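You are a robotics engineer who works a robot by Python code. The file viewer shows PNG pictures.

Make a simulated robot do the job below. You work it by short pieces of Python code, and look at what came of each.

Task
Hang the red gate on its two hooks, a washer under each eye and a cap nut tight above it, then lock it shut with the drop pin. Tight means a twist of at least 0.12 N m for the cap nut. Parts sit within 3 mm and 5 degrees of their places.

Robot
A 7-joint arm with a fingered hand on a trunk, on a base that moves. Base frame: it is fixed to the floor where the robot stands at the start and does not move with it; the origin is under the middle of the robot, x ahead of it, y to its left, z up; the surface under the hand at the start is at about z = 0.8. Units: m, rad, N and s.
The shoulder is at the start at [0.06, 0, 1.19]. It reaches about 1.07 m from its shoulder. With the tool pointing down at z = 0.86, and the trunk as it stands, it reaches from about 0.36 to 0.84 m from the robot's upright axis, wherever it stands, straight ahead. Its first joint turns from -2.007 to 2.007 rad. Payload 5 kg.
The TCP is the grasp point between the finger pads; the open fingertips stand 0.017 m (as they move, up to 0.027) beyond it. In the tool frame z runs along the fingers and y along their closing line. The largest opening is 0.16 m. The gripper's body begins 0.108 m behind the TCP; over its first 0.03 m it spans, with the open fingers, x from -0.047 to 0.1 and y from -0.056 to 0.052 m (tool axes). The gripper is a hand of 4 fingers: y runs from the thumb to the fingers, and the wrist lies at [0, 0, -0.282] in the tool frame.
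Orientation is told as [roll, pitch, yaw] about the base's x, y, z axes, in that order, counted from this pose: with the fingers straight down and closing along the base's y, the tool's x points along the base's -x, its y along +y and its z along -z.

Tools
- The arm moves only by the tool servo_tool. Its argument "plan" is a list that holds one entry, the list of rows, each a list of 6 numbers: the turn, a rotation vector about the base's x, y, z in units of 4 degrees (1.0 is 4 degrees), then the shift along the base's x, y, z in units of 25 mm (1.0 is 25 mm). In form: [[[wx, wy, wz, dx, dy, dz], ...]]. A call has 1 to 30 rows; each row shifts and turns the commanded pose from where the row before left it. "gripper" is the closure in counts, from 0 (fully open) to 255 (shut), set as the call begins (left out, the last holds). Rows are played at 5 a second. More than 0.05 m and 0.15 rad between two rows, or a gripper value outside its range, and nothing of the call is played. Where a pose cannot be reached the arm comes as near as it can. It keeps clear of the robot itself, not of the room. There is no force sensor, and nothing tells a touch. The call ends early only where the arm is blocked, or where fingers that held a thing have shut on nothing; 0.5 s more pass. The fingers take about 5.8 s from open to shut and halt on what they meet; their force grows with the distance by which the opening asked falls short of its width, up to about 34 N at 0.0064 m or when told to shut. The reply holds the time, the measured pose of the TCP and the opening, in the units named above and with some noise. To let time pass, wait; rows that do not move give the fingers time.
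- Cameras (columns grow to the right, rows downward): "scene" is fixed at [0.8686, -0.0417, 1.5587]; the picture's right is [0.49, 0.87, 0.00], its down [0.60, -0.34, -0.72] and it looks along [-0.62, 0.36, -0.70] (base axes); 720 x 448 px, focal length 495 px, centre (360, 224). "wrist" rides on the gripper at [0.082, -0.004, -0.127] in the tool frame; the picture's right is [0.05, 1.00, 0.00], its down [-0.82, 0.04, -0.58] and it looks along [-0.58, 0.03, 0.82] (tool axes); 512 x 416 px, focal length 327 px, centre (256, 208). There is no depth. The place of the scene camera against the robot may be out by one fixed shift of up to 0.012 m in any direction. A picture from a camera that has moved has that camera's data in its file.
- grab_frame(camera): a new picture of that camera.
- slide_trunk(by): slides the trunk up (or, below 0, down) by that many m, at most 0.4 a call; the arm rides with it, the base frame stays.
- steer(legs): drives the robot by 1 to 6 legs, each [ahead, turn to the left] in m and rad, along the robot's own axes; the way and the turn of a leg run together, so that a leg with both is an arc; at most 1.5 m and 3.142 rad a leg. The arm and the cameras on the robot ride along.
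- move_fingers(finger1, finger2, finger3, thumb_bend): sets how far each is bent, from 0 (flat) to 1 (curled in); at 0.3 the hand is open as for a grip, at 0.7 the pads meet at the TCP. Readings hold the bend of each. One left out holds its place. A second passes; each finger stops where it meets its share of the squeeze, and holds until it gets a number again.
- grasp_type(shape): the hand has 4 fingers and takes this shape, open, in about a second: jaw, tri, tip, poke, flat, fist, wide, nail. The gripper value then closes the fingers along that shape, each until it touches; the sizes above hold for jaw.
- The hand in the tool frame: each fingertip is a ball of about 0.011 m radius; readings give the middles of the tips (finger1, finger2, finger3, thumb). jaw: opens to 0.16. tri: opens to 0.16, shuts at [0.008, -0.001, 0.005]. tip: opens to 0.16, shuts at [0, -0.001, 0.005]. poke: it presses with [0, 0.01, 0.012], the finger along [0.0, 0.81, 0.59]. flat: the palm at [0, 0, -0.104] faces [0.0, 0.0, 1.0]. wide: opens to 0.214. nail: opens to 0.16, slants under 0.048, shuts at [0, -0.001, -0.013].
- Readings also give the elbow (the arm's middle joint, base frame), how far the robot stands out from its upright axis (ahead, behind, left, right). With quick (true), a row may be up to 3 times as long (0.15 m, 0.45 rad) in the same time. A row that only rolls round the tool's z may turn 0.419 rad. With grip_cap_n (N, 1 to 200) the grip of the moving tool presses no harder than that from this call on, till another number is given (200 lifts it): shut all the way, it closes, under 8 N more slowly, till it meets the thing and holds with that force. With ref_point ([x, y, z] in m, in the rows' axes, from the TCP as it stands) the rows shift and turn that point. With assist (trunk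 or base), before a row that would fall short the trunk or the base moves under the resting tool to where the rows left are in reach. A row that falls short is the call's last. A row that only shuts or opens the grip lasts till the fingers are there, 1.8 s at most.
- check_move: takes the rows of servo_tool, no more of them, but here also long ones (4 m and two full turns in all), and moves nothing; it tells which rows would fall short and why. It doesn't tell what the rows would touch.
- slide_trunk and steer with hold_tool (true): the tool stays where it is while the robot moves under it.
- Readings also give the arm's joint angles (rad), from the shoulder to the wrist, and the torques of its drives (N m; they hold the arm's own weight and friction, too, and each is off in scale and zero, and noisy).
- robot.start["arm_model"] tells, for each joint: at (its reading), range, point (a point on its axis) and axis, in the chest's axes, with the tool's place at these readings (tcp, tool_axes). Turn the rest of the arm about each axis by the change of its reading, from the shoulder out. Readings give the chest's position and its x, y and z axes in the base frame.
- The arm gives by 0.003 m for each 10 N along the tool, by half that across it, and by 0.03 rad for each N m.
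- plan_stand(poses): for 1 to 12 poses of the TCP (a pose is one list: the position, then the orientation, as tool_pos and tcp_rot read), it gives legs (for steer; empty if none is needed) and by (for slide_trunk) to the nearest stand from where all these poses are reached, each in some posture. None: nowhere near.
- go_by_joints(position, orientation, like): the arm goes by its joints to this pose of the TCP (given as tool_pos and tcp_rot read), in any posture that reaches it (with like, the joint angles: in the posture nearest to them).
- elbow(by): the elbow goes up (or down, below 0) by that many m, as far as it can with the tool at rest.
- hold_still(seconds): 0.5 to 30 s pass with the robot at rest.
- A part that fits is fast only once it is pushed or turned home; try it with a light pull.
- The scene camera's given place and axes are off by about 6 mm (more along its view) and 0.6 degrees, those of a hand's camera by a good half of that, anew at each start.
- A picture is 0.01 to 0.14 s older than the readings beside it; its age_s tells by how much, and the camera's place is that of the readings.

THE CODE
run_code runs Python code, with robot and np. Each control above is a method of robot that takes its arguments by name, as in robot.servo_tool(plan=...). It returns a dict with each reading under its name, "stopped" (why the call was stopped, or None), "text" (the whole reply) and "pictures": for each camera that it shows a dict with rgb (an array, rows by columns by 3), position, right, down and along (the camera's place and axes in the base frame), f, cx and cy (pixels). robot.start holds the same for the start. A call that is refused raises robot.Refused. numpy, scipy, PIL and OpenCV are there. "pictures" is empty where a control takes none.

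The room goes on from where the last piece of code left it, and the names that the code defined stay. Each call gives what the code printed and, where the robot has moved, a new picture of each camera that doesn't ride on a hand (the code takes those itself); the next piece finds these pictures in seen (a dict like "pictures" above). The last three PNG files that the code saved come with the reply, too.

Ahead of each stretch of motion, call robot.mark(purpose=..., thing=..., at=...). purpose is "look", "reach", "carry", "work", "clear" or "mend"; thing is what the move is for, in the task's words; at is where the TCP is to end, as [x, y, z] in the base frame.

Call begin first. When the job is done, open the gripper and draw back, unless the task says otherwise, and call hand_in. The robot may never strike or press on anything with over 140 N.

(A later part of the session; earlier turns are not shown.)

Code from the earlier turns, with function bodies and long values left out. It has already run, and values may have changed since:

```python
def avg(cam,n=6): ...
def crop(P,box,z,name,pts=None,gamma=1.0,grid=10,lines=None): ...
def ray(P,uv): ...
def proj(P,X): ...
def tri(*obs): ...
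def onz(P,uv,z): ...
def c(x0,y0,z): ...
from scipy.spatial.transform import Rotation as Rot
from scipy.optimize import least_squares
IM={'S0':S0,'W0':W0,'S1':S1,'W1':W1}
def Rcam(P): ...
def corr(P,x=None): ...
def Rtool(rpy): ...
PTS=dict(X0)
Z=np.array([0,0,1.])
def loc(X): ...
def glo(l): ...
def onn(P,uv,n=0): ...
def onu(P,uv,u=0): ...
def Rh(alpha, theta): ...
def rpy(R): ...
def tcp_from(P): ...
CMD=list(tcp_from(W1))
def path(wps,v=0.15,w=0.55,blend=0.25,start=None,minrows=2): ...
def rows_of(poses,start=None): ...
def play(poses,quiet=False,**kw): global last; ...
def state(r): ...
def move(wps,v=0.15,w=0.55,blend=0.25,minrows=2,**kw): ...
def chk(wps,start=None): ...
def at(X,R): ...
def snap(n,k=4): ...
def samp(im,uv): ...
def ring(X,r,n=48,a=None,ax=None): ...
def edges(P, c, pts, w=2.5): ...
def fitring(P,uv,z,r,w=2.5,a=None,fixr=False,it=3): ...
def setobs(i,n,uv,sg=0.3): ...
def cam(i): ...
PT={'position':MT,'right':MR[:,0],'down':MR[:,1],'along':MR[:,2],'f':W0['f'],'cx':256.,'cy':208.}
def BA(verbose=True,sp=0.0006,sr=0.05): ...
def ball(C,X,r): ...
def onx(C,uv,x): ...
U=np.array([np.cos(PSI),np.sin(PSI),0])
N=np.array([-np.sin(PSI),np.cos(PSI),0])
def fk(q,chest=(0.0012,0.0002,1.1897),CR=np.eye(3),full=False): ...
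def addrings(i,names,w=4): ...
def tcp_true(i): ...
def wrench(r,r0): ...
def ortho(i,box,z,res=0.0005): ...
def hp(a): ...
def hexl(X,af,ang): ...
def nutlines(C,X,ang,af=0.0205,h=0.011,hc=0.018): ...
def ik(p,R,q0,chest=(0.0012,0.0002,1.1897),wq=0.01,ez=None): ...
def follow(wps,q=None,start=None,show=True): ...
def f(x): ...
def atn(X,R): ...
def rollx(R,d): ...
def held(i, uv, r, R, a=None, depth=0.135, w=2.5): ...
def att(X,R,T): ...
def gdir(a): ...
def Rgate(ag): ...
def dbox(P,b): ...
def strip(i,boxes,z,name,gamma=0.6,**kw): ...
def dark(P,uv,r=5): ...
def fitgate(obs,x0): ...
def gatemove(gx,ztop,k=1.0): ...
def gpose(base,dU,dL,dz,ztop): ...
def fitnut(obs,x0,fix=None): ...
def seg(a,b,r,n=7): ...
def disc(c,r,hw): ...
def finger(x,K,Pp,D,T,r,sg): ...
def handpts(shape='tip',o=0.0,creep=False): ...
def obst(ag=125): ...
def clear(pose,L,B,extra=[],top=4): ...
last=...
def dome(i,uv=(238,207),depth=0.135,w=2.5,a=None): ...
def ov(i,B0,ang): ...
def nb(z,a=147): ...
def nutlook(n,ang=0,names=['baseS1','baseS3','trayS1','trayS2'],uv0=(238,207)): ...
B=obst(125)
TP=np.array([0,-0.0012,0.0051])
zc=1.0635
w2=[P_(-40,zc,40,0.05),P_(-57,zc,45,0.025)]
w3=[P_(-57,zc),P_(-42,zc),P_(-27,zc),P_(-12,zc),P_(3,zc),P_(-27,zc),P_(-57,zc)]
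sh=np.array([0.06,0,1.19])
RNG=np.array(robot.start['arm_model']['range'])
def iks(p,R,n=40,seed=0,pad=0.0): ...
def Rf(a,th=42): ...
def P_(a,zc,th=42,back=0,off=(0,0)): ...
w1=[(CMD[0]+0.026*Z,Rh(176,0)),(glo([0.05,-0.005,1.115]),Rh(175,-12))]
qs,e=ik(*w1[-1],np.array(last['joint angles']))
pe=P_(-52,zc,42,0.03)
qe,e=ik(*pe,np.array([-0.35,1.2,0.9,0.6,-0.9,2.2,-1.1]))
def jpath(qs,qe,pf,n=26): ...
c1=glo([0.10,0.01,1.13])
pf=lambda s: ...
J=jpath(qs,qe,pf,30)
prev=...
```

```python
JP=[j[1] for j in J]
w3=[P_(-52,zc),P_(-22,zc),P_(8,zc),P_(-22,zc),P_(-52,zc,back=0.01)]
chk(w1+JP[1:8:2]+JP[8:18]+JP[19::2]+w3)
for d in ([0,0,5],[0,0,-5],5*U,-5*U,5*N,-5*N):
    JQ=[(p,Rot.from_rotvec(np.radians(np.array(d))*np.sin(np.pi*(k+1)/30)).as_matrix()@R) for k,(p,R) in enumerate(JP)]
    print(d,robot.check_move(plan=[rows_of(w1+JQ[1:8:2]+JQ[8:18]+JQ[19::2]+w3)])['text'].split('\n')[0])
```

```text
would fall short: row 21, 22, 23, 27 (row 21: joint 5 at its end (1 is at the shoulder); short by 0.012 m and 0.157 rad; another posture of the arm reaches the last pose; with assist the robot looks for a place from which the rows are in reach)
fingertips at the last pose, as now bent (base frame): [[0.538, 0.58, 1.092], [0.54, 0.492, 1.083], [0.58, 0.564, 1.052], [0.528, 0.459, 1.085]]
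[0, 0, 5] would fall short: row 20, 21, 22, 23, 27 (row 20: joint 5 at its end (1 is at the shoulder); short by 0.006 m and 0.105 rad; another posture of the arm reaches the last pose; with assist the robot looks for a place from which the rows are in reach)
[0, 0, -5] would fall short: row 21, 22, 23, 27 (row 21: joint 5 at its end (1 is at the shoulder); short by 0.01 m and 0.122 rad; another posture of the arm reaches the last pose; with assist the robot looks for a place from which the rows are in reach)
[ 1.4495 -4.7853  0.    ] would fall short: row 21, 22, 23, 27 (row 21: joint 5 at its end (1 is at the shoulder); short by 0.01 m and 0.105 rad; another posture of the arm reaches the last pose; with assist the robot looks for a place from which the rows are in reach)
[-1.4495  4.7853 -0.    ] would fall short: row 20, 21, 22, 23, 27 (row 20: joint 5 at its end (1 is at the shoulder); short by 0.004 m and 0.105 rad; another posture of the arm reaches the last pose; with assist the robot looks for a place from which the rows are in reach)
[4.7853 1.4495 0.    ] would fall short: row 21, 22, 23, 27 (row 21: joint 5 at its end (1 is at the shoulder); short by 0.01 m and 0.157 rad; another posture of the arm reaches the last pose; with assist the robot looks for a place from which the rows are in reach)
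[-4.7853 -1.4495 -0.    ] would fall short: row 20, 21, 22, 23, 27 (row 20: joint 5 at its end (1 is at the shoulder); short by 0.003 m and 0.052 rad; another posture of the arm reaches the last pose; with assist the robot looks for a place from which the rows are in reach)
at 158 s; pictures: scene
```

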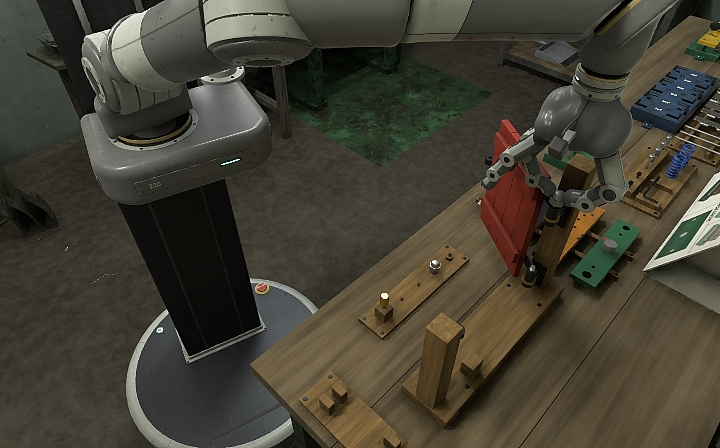

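```python
def P_(a,zc,th=42,back=0,off=(0,0),flip=1):
    R=Rh(a+180,-th) if flip else Rh(a,th);p,_=att(glo([off[0],off[1],zc]),R,TP);return (p-back*R[:,2],R)
w1=[(CMD[0]+0.026*Z,Rh(176,0)),(glo([0.012,0.002,1.11]),Rh(165,-3))]
for dx in (0,0.06):
 for zz in (1.06,0.98,0.91,0.83,0.75):
  for th in (25,30,35,40):
    s=[]
    for a in (-48,-52,-56):
        ws=[P_(b,zz,th) for b in (-20,-40,a,a+30,a+60,a+30,a)]
        ws=[(p-np.array([dx,0,0]),R) for p,R in ws]
        t=robot.check_move(plan=[rows_of(w1+ws)])['text'].split('\n')[0]
        s.append('ok' if t.startswith('every') else t[t.find('('):][8:30]+t[t.find('short by'):][8:32])
    print(dx,zz,th,s)
```

```text
0 1.06 25 ['ok', 'ok', 'ok']
0 1.06 30 ['ok', 'ok', 'ok']
0 1.06 35 ['ok', 'ok', 'ok']
0 1.06 40 ['ok', 'ok', 'joint 5 at its end (1  0.0 m and 0.105 rad; an']
0 0.98 25 ['ok', 'ok', 'ok']
0 0.98 30 ['ok', 'ok', 'ok']
0 0.98 35 ['ok', 'ok', 'ok']
0 0.98 40 ['ok', 'ok', 'ok']
0 0.91 25 ['ok', 'ok', 'ok']
0 0.91 30 ['ok', 'ok', 'ok']
0 0.91 35 ['ok', 'ok', 'ok']
0 0.91 40 ['ok', 'ok', 'ok']
0 0.83 25 ['ok', 'ok', 'ok']
0 0.83 30 ['ok', 'ok', 'ok']
0 0.83 35 ['ok', 'ok', 'ok']
0 0.83 40 ['ok', 'ok', 'ok']
0 0.75 25 ['ok', 'ok', 'ok']
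0 0.75 30 ['ok', 'ok', 'ok']
0 0.75 35 ['ok', 'ok', 'ok']
0 0.75 40 ['ok', 'ok', 'the arm is stretched;  0.001 m and 0.087 rad; ']
0.06 1.06 25 ['ok', 'ok', 'ok']
0.06 1.06 30 ['ok', 'ok', 'ok']
0.06 1.06 35 ['ok', 'ok', 'ok']
0.06 1.06 40 ['ok', 'ok', 'joint 5 at its end (1  0.001 m and 0.052 rad; ']
0.06 0.98 25 ['ok', 'ok', 'ok']
0.06 0.98 30 ['ok', 'ok', 'ok']
0.06 0.98 35 ['ok', 'ok', 'ok']
0.06 0.98 40 ['ok', 'ok', 'ok']
0.06 0.91 25 ['ok', 'ok', 'ok']
0.06 0.91 30 ['ok', 'ok', 'ok']
0.06 0.91 35 ['ok', 'ok', 'ok']
0.06 0.91 40 ['ok', 'ok', 'ok']
0.06 0.83 25 ['ok', 'ok', 'ok']
0.06 0.83 30 ['ok', 'ok', 'ok']
0.06 0.83 35 ['ok', 'ok', 'ok']
0.06 0.83 40 ['ok', 'ok', 'ok']
0.06 0.75 25 ['ok', 'ok', 'ok']
0.06 0.75 30 ['ok', 'ok', 'ok']
0.06 0.75 35 ['ok', 'ok', 'ok']
0.06 0.75 40 ['ok', 'ok', 'ok']
at 158 s; pictures: scene
```

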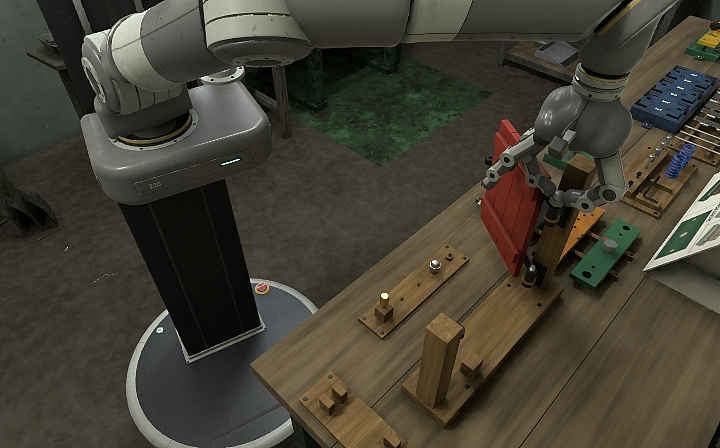

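```python
TH=35
def P_(a,zc,th=None,back=0,off=(0,0),up=0):
    R=Rh(a+180,-(TH if th is None else th));p,_=att(glo([off[0],off[1],zc+up]),R,TP);return (p-back*R[:,2],R)
follow(w1+[P_(-38,zc,back=0.02),P_(-48,zc,back=0.01),P_(-54,zc),P_(-24,zc),P_(6,zc),P_(6,0.914),P_(-24,0.914),P_(-54,0.914)])
robot.mark(purpose='clear',thing='cap nut on the upper hook',at=[float(v) for v in w1[-1][0]])
p0=CMD[0].copy();R0=CMD[1].copy()
ps=[(p0+0.001*Z,R0),(p0+0.0018*Z,R0),(p0+0.002*Z,R0),(p0+0.002*Z,R0)]
r=play(ps,gripper=224)
snap(63)
nutlook(63,ang=-28)
```

```text
[ 0.0004 -0.0025  1.0878] [-0.28  0.94  1.07  1.21  2.86 -1.7   1.4 ] err 0.001 elbow [0.36 0.12 1.4 ]
[0.012 0.002 1.11 ] [-0.2   0.96  1.17  1.2   2.86 -1.74  1.22] err 0.001 elbow [0.37 0.1  1.4 ]
[0.0121 0.0079 1.0841] [-0.06  1.47  1.75  1.    2.86 -2.06  0.91] err 0.001 elbow [0.44 0.06 1.24]
[0.0067 0.0056 1.0759] [-0.2   1.56  1.94  0.84  2.86 -2.39  0.96] err 0.001 elbow [0.43 0.11 1.21]
[0.0027 0.0017 1.0677] [-0.3   1.64  2.17  0.76  2.86 -2.7   1.12] err 0.096 elbow [0.42 0.15 1.18]
[0.0032 0.0001 1.0677] [ 0.07  1.31  1.49  1.26  2.86 -1.57  0.85] err 0.001 elbow [0.44 0.01 1.29]
[ 0.0028 -0.0015  1.0677] [ 0.19  0.96  1.22  1.63  2.86 -0.88  1.03] err 0.001 elbow [ 0.39 -0.02  1.4 ]
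[ 0.0028 -0.0015  0.9182] [ 0.05  1.08  0.94  1.66  2.86 -0.58  0.76] err 0.001 elbow [0.41 0.01 1.35]
[0.0032 0.0001 0.9182] [ 0.03  1.36  1.18  1.3   2.86 -1.24  0.55] err 0.001 elbow [0.44 0.03 1.26]
[0.0027 0.0017 0.9182] [-0.21  1.6   1.5   0.81  2.86 -2.01  0.44] err 0.001 elbow [0.43 0.12 1.18]
t 159.6 tcp loc [ 0.0008 -0.0028  1.0645] err mm [-0.2 -0.5  0.7] rot err deg [ 0.07 -0.03  0.3 ] read-cam [ 0.2 -0.3 -2.1]
  grip 0.0199 bend [0.02, 0.7, 0.03, 0.56] tips [[0.0303, 0.1238, -0.0149], [-0.0002, 0.0205, -0.0125], [-0.0297, 0.122, -0.0124], [-0.0003, -0.0226, -0.0143]] 
  q [-0.218, 1.051, 1.218, 1.237, 2.716, -1.742, 1.525] tau [-0.98, -31.76, 9.84, -7.79, 0.02, 0.03, 0.03] elbow [0.3875, 0.1102, 1.3689] chest [0.0006, 0.0005, 1.1894]
true [ 0.0008 -0.0029  1.0641] cmd [ 0.0004 -0.0025  1.0638] [ 0.0738 -0.0301  0.2909]
dome tool [-0.0001 -0.0032 -0.0131] [235.2594 208.9236] dome [0.0005 0.0003 1.0772]
scene dome [560.4966 192.8739] [559.9654 192.776 ] 0.006806685065472939 0.19546291306501618 tri [-0.0001  0.0006  1.0766]
at 160 s; pictures: scene, w.png, s.png
```

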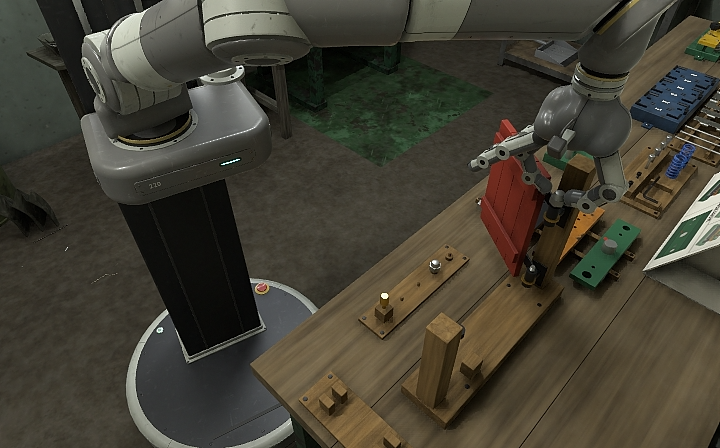

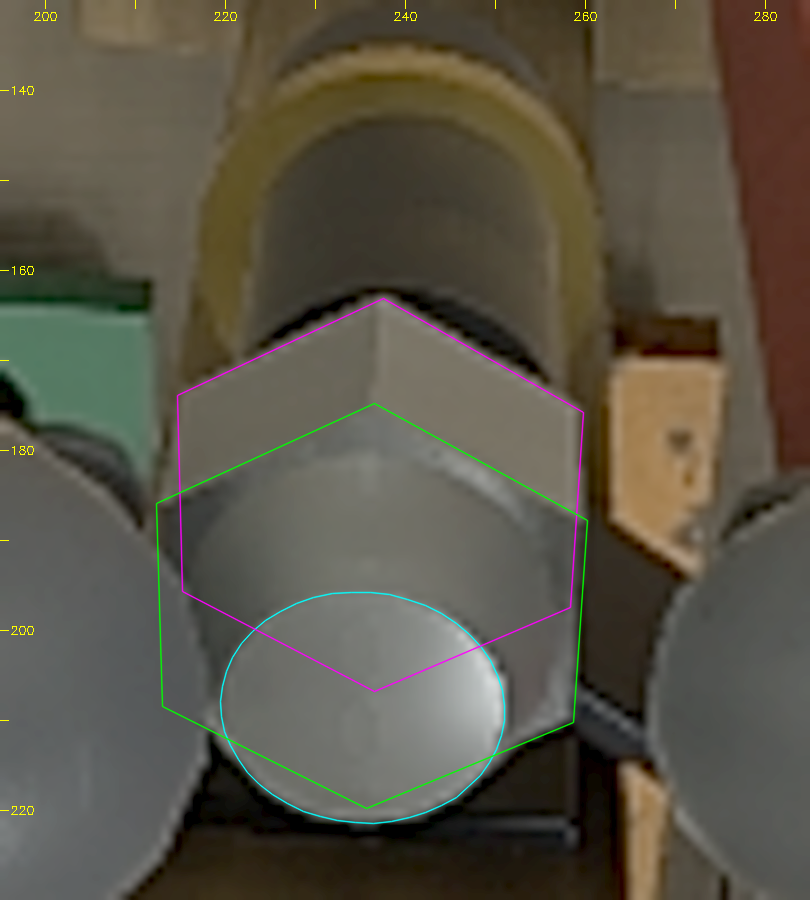

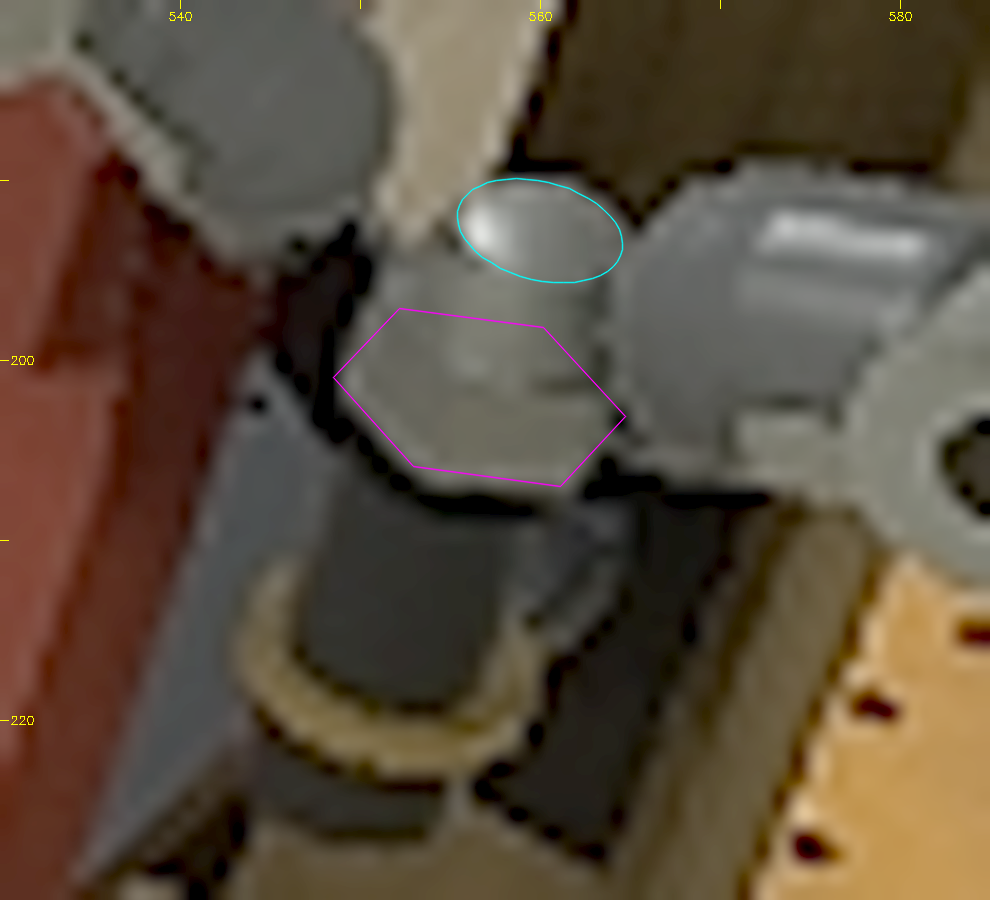

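```python
robot.mark(purpose='clear',thing='cap nut on the upper hook',at=[float(v) for v in CMD[0]+0.002*N+0.056*Z])
p0=CMD[0].copy()
r=play([(p0+0.0015*N+0.001*Z,R0),(p0+0.002*N+0.006*Z,R0)],quiet=True)
r=robot.slide_trunk(by=0.05);last=r;CMD[0]=CMD[0]+0.05*Z
CH=(0.0012,0.0002,1.2397)
fk.__defaults__=(CH,)+fk.__defaults__[1:];ik.__defaults__=(CH,)+ik.__defaults__[1:]
state(r)
if not r['stopped'] and r['tool_pos'][2]>1.11:
    robot.mark(purpose='reach',thing='cap nut on the upper hook',at=[float(v) for v in P_(-54,zc)[0]])
    r=robot.grasp_type(shape='tip');last=r;state(r)
snap(64)
crop(IM['W64'],(0,0,512,416),2,'w2.png',gamma=0.7)
crop(IM['S64'],(530,180,585,230),18,'s.png',gamma=0.6)
```

```text
t 161.7 tcp loc [0.0015 0.0007 1.1196] err mm [ 1.5 -0.7 -0.2] rot err deg [ 0.06 -0.06  0.2 ] read-cam [-1.5 -0.5 -0.2]
  grip 0.0199 bend [0.02, 0.7, 0.03, 0.56] tips [[0.0304, 0.1244, -0.0152], [-0.0002, 0.0205, -0.0125], [-0.0297, 0.122, -0.0124], [-0.0003, -0.0226, -0.0143]] 
  q [-0.22, 1.049, 1.222, 1.223, 2.724, -1.758, 1.525] tau [-0.68, -32.03, 10.08, -8.1, -0.04, -0.03, -0.01] elbow [0.386, 0.1112, 1.4235] chest [0.0006, -0.0003, 1.2396]
t 162.6 tcp loc [0.0014 0.0005 1.12  ] err mm [ 1.3 -0.7  0.2] rot err deg [ 0.08 -0.07  0.21] read-cam [-1.4 -0.5 -0.2]
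  grip 0.1594 bend [0.02, 0.31, 0.03, 0.33] tips [[0.0304, 0.1244, -0.0152], [-0.0003, 0.088, 0.0071], [-0.0297, 0.122, -0.0124], [0.0008, -0.0892, 0.005]] 
  q [-0.222, 1.049, 1.222, 1.223, 2.724, -1.758, 1.525] tau [-1.1, -31.8, 9.98, -7.93, 0.01, 0.02, 0.0] elbow [0.386, 0.1112, 1.4235] chest [0.0005, -0.0004, 1.2396]
at 163 s; pictures: scene, w2.png, s.png
```

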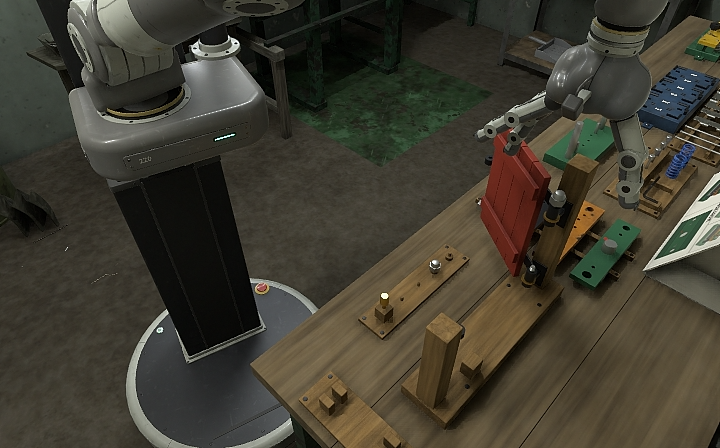

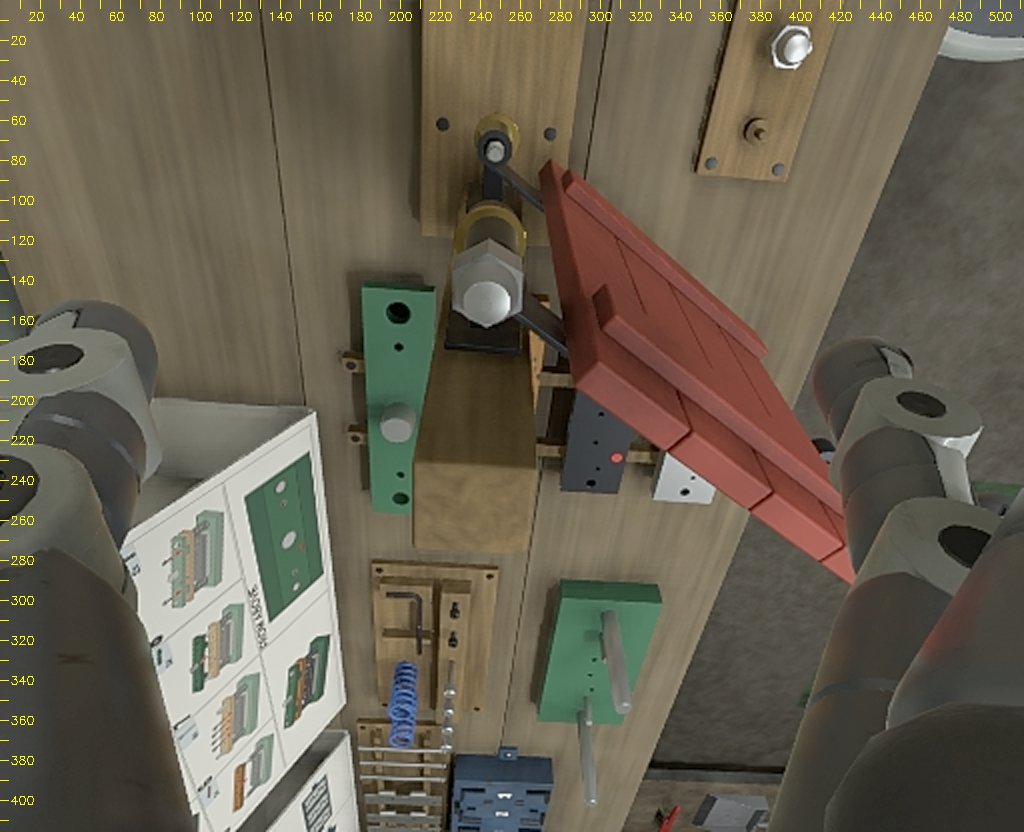

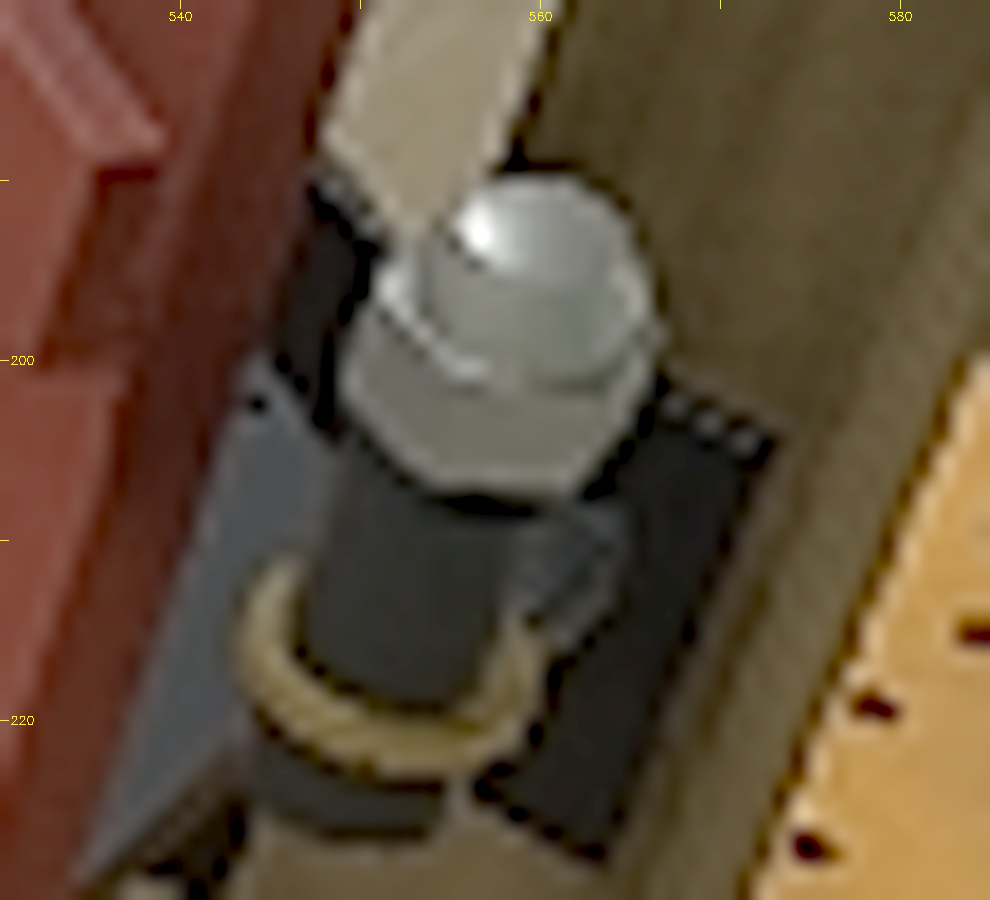

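```python
ws=[P_(-22,zc,22,back=0.042),P_(-46,zc,back=0.02)]
ps=path(ws,v=0.05,w=0.27)
cl=[clear(p,handpts('tip',max(0.0055,0.072-0.0138*0.2*k)),B,top=1)[0] for k,p in enumerate(ps)]
print(len(ps),cl)
if min(c_[0] for c_ in cl)>5:
    r=play(ps,gripper=212)
    snap(65)
    crop(IM['W65'],(0,0,512,416),2,'w2.png',gamma=0.7,pts=[proj(cam('W65'),PTS[k]) for k in ('hookU','hookL','baseS1','baseS3','postH3','postH4')])
    crop(IM['S65'],(480,120,640,260),6,'s.png',gamma=0.6)
```

```text
21 [(51.9, 'f2', 'gate'), (51.8, 'f2', 'gate'), (52.5, 'f2', 'gate'), (53.0, 'f2', 'gate'), (53.3, 'f2', 'gate'), (53.4, 'f2', 'gate'), (53.3, 'f2', 'gate'), (50.6, 'th', 'post'), (47.9, 'th', 'post'), (45.3, 'th', 'post'), (42.3, 'th', 'post'), (38.6, 'th', 'post'), (34.7, 'th', 'post'), (30.8, 'th', 'post'), (27.2, 'th', 'post'), (23.7, 'th', 'post'), (20.5, 'th', 'post'), (17.6, 'th', 'post'), (14.9, 'th', 'post'), (12.0, 'th', 'post'), (10.4, 'th', 'post')]
t 167.3 tcp loc [0.0106 0.0108 1.0843] err mm [1.1 0.6 0.2] rot err deg [ 0.04 -0.02  0.05] read-cam [-0.7 -2.  -1.6]
  grip 0.0273 bend [0.01, 0.63, 0.02, 0.63] tips [[0.0304, 0.1244, -0.0152], [-0.0012, 0.0241, 0.0056], [-0.0302, 0.1235, -0.0157], [-0.0002, -0.0267, 0.0034]] 
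  q [-0.143, 1.573, 1.812, 0.894, 2.82, -2.204, 0.824] tau [-1.17, -36.29, 10.05, 1.43, 0.99, 0.81, 0.08] elbow [0.4393, 0.0934, 1.2481] chest [0.0006, -0.0001, 1.2392]
at 167 s; pictures: scene, w2.png, s.png
```

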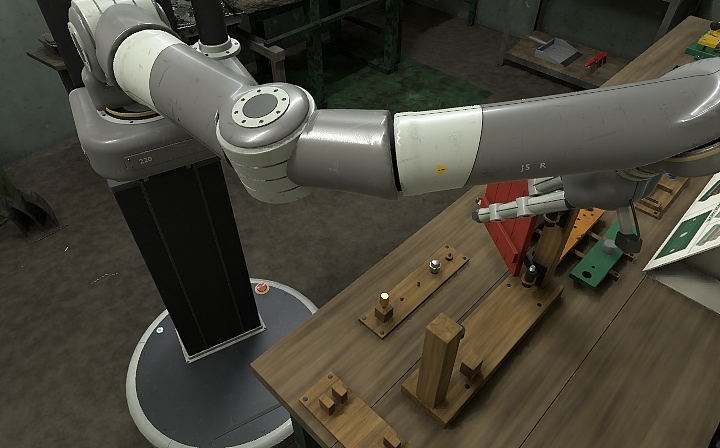

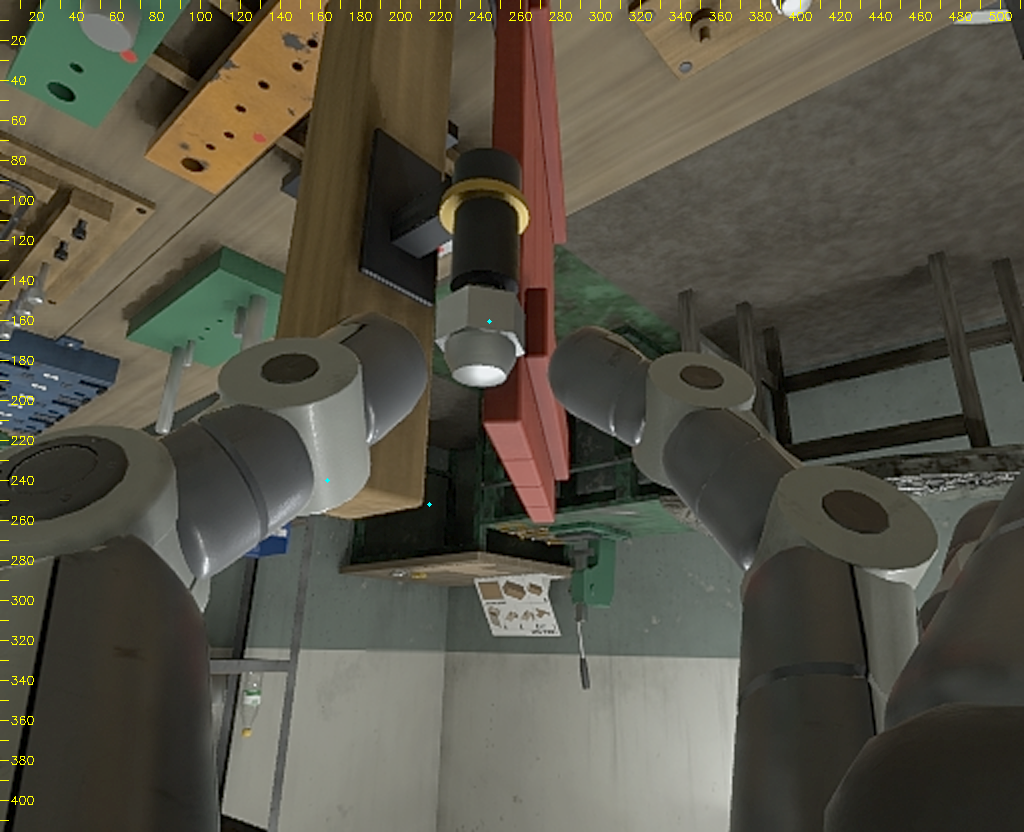

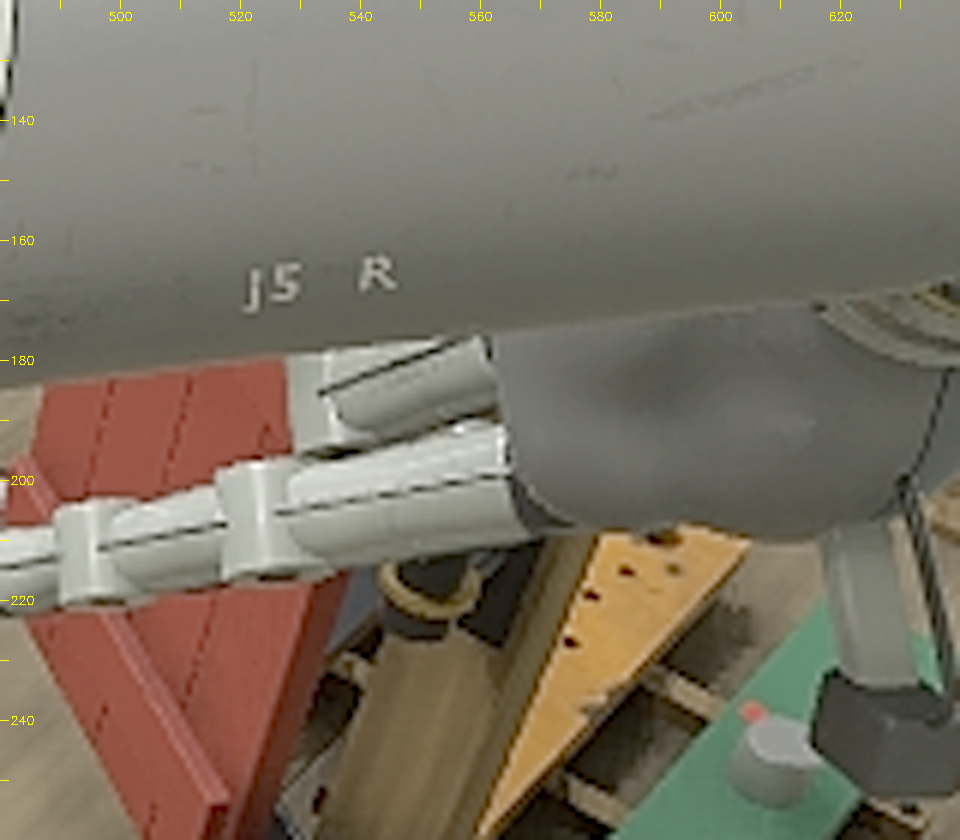

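```python
crop(IM['W65'],(195,65,295,200),8,'w.png',gamma=0.55)
crop(IM['W65'],(205,130,275,200),14,'w2.png',gamma=0.7)
```

```text
at 167 s; pictures: w.png, w2.png
```

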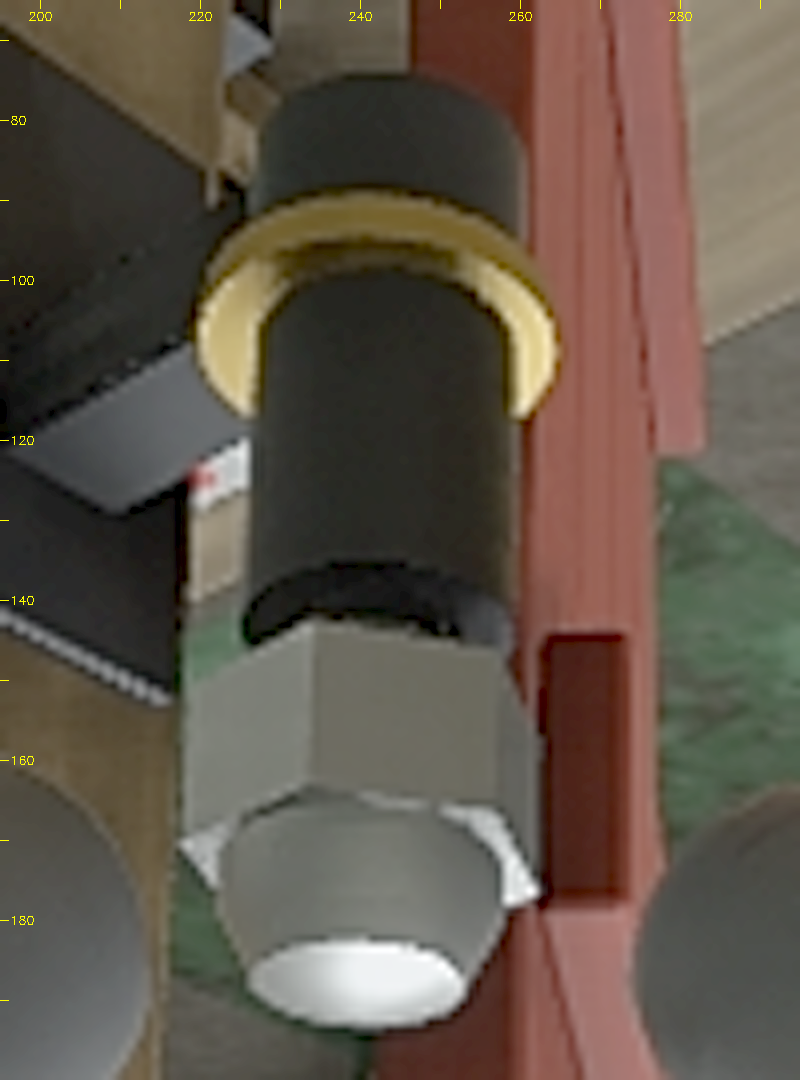

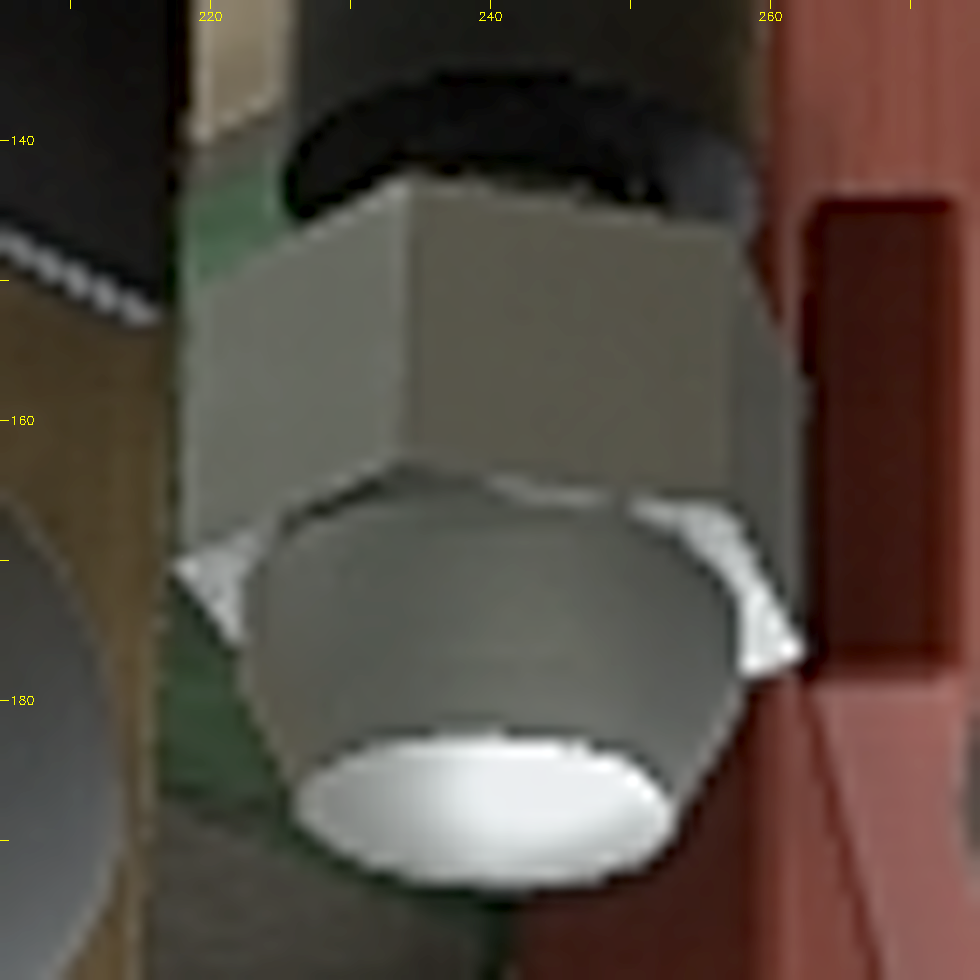

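```python
SHP=dict(rw=0.0124,tw=0.003,af=0.0202,hh=0.0103,hd=0.0182,rd=0.0065)
def model_edges(Cpos,zb,al,zw,S=SHP,wo=(0,0),no=(0,0)):
    # al: hand azimuth at which the pads lie on flats = azimuth of a corner
    v=loc(Cpos);ac=np.arctan2(v[1],v[0]);E=[]
    def arc(X,r,aa,tag):
        for a in aa:
            E.append((ring(X,r,a=[a])[0],-np.sin(a)*U+np.cos(a)*N,tag))
    arc(glo([wo[0],wo[1],zw]),S['rw'],ac+np.radians(np.linspace(-75,75,24)),'w')
    arc(glo([wo[0],wo[1],zw+S['tw']]),S['rw'],ac+np.radians(np.r_[np.linspace(-125,-88,6),np.linspace(88,125,6),np.linspace(-62,-42,4),np.linspace(42,62,4)]),'w')
    arc(glo([no[0],no[1],zb+S['hd']]),S['rd'],ac+np.radians(np.linspace(-110,110,24)),'d')
    rc=S['af']/np.sqrt(3)
    for k in range(6):
        a0=-np.radians(al)+k*np.pi/3;a1=a0+np.pi/3
        A,Bq=ring(glo([no[0],no[1],zb]),rc,a=[a0,a1]);f=np.cos(a0+np.pi/6-ac);f0=np.cos(a0-np.pi/6-ac)
        if f>0.35:
            for t in np.linspace(0.12,0.88,8): E.append((A+(Bq-A)*t,(Bq-A)/rc,'b'))
        if max(f,f0)>0.07 and not (0.07<min(f,f0)<0.25):
            for t in np.linspace(0.15,0.85,7): E.append((A+Z*S['hh']*t,Z,'v'))
    return E
def fitside(i,zb,al,zw=1.0257,d0=None,shape=False,draw='w.png',w0=3.0,skip=''):
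    C0=corr(IM[i]);keys=list(SHP);x=np.r_[np.zeros(3) if d0 is None else d0,zb,al/1000.,[SHP[k] for k in keys],0]
    lat=np.cross(Z,C0['position']-glo([0,0,1]));lat/=np.linalg.norm(lat)
    def CC(x): Q=dict(C0);Q['position']=C0['position']+x[0]*U+x[1]*N+x[2]*Z;return Q
    for it,w in enumerate((w0,2,1.5,1.2)):
        al0=x[4]*1000;S0=dict(zip(keys,x[5:11]))
        def pts(x):
            S=dict(zip(keys,x[5:11]));E=model_edges(C0['position'],x[3],al0,zw,S,wo=(x[11]*lat@U,x[11]*lat@N));X=np.array([e[0] for e in E])
            m=np.array([e[2] in 'bv' for e in E]);H0=glo([0,0,0]);X[m]=(X[m]-H0)@Rot.from_rotvec(-Z*np.radians(x[4]*1000-al0)).as_matrix().T+H0
            return X,E
        X,E=pts(x);C=CC(x);uv=proj(C,X);t=proj(C,X+1e-4*np.array([e[1] for e in E]))-uv;nn=np.c_[-t[:,1],t[:,0]];nn/=np.linalg.norm(nn,axis=1)[:,None]
        e,g=edges(IM[i],uv-nn,uv,w);wt=np.sqrt(np.clip(g/25,0,1))*np.array([q[2] not in skip for q in E])
        def f(x):
            return np.r_[((proj(CC(x),pts(x)[0])-e)*nn).sum(1)*wt/0.3,x[:3]/0.001,(x[5:11]-[SHP[k] for k in keys])/(0.0005 if shape else 1e-6),x[11]/0.0002]
        s=least_squares(f,x,x_scale=1e-3,loss='soft_l1',f_scale=1.0);x=s.x
    C=CC(x);Ct=corr(PT);R=C['_R']@Ct['_R'].T;p=C['position']-R@Ct['position']
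    if draw:
        u=proj(C,glo([0,0,x[3]]));crop(IM[i],(u[0]-55,u[1]-75,u[0]+55,u[1]+50),7,draw,gamma=0.6,pts=proj(C,pts(x)[0]))
    return dict(p=p,R=R,zb=x[3],al=x[4]*1000,S=dict(zip(keys,x[5:11])),d=x[:3],wo=x[11],res=np.median(abs(s.fun[:len(e)]))*0.3,nut=R.T@(glo([0,0,x[3]+0.00515])-p))
def init_d(i,zb,uvd=None):
    # shift of the camera that puts the bright dome on its pixel
    C=corr(IM[i]);X=glo([0,0,zb+0.0182]);o,d=ray(C,uvd);v=X-(o+d*((X-o)@d));return np.array([v@U,v@N,v[2]])
F=fitside('W65',1.0585,-62,d0=init_d('W65',1.0585,(239.7,187.6)),shape=True);print(F)
print('true-cmd loc',(loc(F['p'])-loc(CMD[0]))*1000)
uv0=proj(cam('W65'),PTS['trayS1']);print(uv0,fitring(IM['W65'],uv0,PTS['trayS1'][2],0.004,w=3))
```

```text
{'p': array([0.529 , 0.477 , 1.0841]), 'R': array([[ 0.7294, -0.4554, -0.5104],
       [-0.3727, -0.8903,  0.2618],
       [-0.5736, -0.0008, -0.8191]]), 'zb': np.float64(1.0565617128618996), 'al': np.float64(-61.71645599657384), 'S': {'rw': np.float64(0.012041383258383248), 'tw': np.float64(0.0030660330916479103), 'af': np.float64(0.020150679452689252), 'hh': np.float64(0.01029996088459551), 'hd': np.float64(0.01925445511011597), 'rd': np.float64(0.00666118417274622)}, 'd': array([ 0.0015, -0.0014, -0.0002]), 'wo': np.float64(0.0003849070766996537), 'res': np.float64(0.11381618729485998), 'nut': array([ 0.0004, -0.0022,  0.027 ])}
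true-cmd loc [ 1.2593 -0.1929  0.0111]
[344.4732  34.3296] (array([342.801 ,  33.7453]), array([0.3391, 0.4525, 0.8091]), np.float64(0.004083057215414576), np.float64(0.14645452103857376))
at 167 s; pictures: w.png
```

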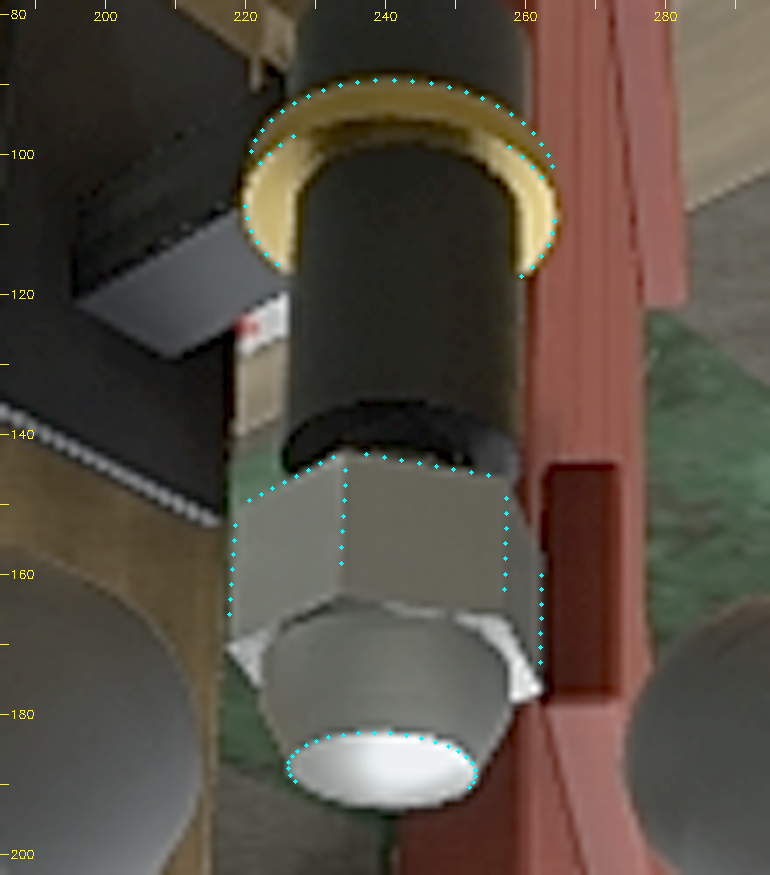

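```python
SHP.update(rw=0.01204,tw=0.00305,af=0.02015,hh=0.0112,hd=0.01925,rd=0.00666)
OF=np.array([-0.0012,0.0002]);zc=1.0622
r=move([P_(-51,zc,back=0.009,off=OF),P_(-54,zc,off=OF)],v=0.04,w=0.3)
HIST=[]
def side(n,zb,al,zw=1.0257,draw='w.png',**kw):
    i='W%s'%n;IM[i]=avg('wrist',3);p,R=tcp_from(IM[i]);d0=loc(CMD[0])-np.r_[OF,0]-loc(p)
    F=fitside(i,zb,al,zw,d0=d0,draw=draw,**kw);HIST.append((n,F))
    print(n,'zb %.5f al %.1f res %.2f'%(F['zb'],F['al'],F['res']),'true-cmd',((loc(F['p'])-loc(CMD[0]))*1000).round(1),'nut in tool',(F['nut']*1000).round(1),'wo %.2f'%(F['wo']*1000))
    return F
F=side(66,1.0566,-61.7)
crop(IM['W66'],(0,0,512,416),2,'w2.png',gamma=0.7)
```

```text
t 168.9 tcp loc [0.004  0.0017 1.0682] err mm [ 0.6 -2.5  1.9] rot err deg [0.19 0.17 0.15] read-cam [-0.  -0.4 -2.7]
  grip 0.0273 bend [0.01, 0.63, 0.02, 0.63] tips [[0.0304, 0.1244, -0.0152], [-0.0012, 0.0241, 0.0056], [-0.0302, 0.1235, -0.0157], [-0.0002, -0.0267, 0.0034]] 
  q [-0.22, 1.581, 1.791, 0.794, 2.875, -2.309, 0.738] tau [-1.56, -37.47, 9.14, 1.62, 0.88, 0.78, 0.05] elbow [0.4319, 0.1224, 1.2407] chest [0.0005, -0.0003, 1.2396]
66 zb 1.05648 al -62.7 res 0.11 true-cmd [ 2.3 -0.7  0.6] nut in tool [ 0.5 -2.4  6.2] wo 0.44
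at 169 s; pictures: scene, w.png, w2.png
```

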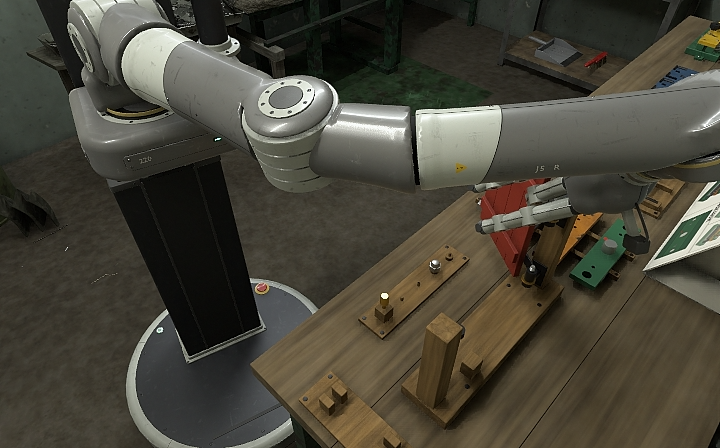

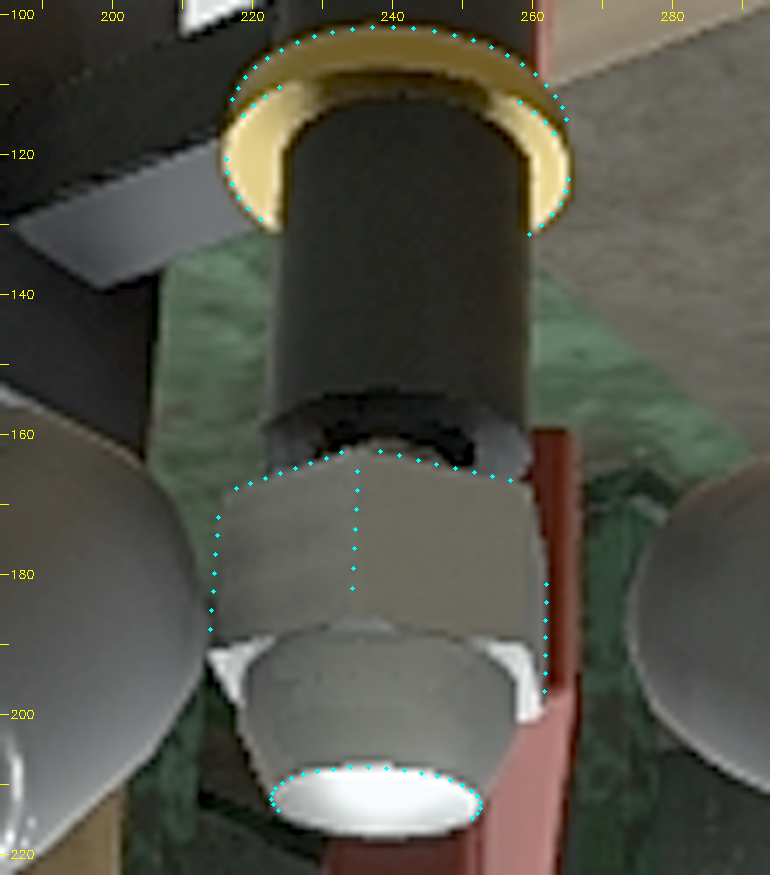

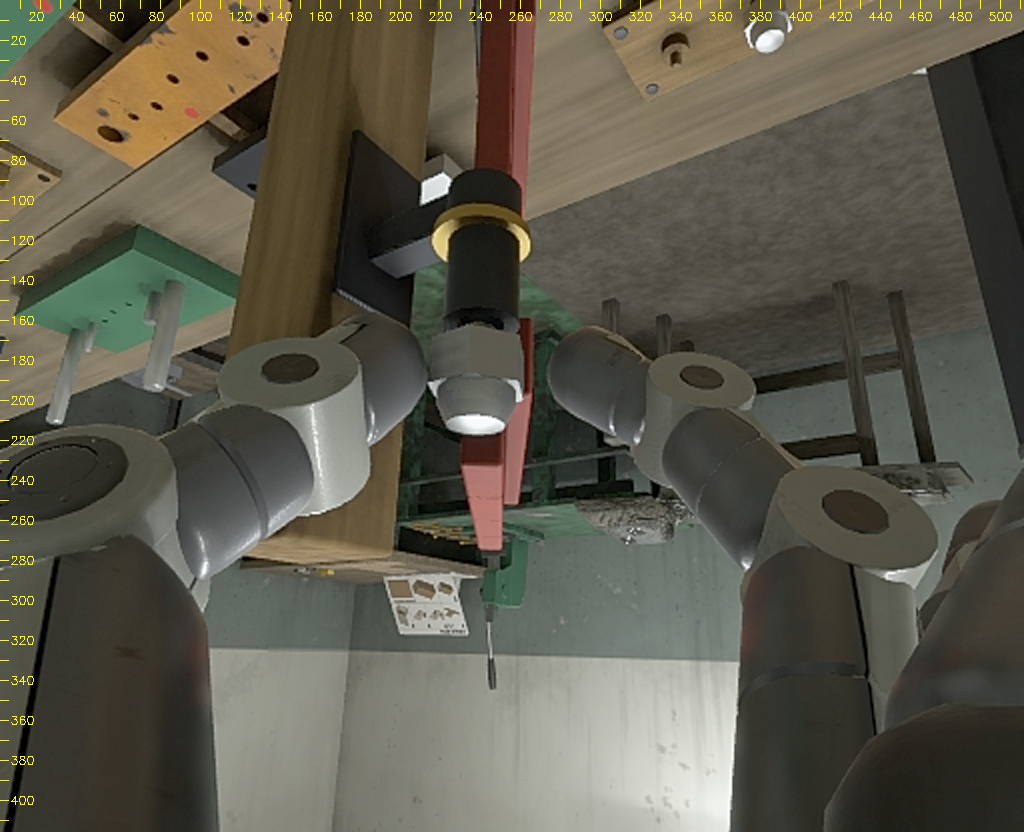

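```python
def offa(a): return np.array([np.interp(a,[-54,-46,6],[-0.0018,-0.0012,-0.0005]),np.interp(a,[-54,-46,6],[0.0005,0.0002,0.0])])
def prof(n,ramp=2):
    v=np.minimum(1,np.minimum(np.arange(1,n+1),np.arange(n,0,-1))/(ramp+0.6));return np.cumsum(v)/v.sum()
def stroke(a0,a1,z0,z1,n=10):
    return [P_(a0+(a1-a0)*s,z0+(z1-z0)*s,off=offa(a0+(a1-a0)*s)) for s in prof(n)]
print(np.diff(np.r_[0,prof(10)])*np.radians(60))
robot.mark(purpose='work',thing='cap nut on the upper hook',at=[float(v) for v in P_(6,zc)[0]])
r=play([(CMD[0].copy(),CMD[1].copy())],gripper=255,grip_cap_n=10)
F=side(67,1.0565,-58,draw='w.png')
if r['grip_width']>0.014 and r['grip_width']<0.023 and abs(F['zb']-1.0565)<0.001 and F['res']<0.25:
    r=play(stroke(-54,6,zc-0.0003,zc-0.0005));OF=offa(6)
    F=side(68,1.0563,F['al']+60,draw='w1.png')
    crop(IM['W68'],(0,0,512,416),2,'w2.png',gamma=0.7)
```

```text
[0.0485 0.097  0.1261 0.1261 0.1261 0.1261 0.1261 0.1261 0.097  0.0485]
t 170.4 tcp loc [0.0036 0.0017 1.0678] err mm [ 0.4 -2.1  1.4] rot err deg [0.15 0.17 0.17] read-cam [-0.1 -0.4 -2.7]
  grip 0.0169 bend [0.13, 0.67, 0.13, 0.65] tips [[0.0304, 0.1118, -0.0034], [-0.0006, 0.0166, 0.0058], [-0.0303, 0.111, -0.0041], [0.0002, -0.0207, 0.0048]] 
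  q [-0.22, 1.581, 1.791, 0.792, 2.875, -2.309, 0.737] tau [-0.29, -37.88, 9.48, 0.93, 0.98, 0.79, 0.03] elbow [0.4291, 0.1237, 1.2446] chest [0.0005, -0.0003, 1.2396]
67 zb 1.05672 al -57.8 res 0.23 true-cmd [ 2.3 -0.3  0.7] nut in tool [ 0.2 -2.2  6.2] wo 0.33
t 172.8 tcp loc [ 0.002  -0.0019  1.0653] err mm [-0.5  0.2 -0.6] rot err deg [ 0.26 -0.07  0.01] read-cam [-0.2 -0.6  0.5]
  grip 0.0168 bend [0.22, 0.67, 0.23, 0.65] tips [[0.0297, 0.1003, 0.0024], [-0.0006, 0.0166, 0.0058], [-0.0298, 0.0991, 0.0024], [0.0002, -0.0207, 0.0048]] 
  q [0.237, 1.627, 1.752, 1.656, 2.14, -1.391, 1.592] tau [0.03, -27.23, 13.09, 0.99, 0.65, 0.73, 0.09] elbow [0.4472, -0.0556, 1.2232] chest [0.0006, -0.0002, 1.2397]
68 zb 1.05623 al 1.1 res 0.16 true-cmd [ 0.8 -1.1  0.3] nut in tool [ 0.1 -2.2  5.9] wo -0.39
at 173 s; pictures: scene, w.png, w1.png, w2.png
```

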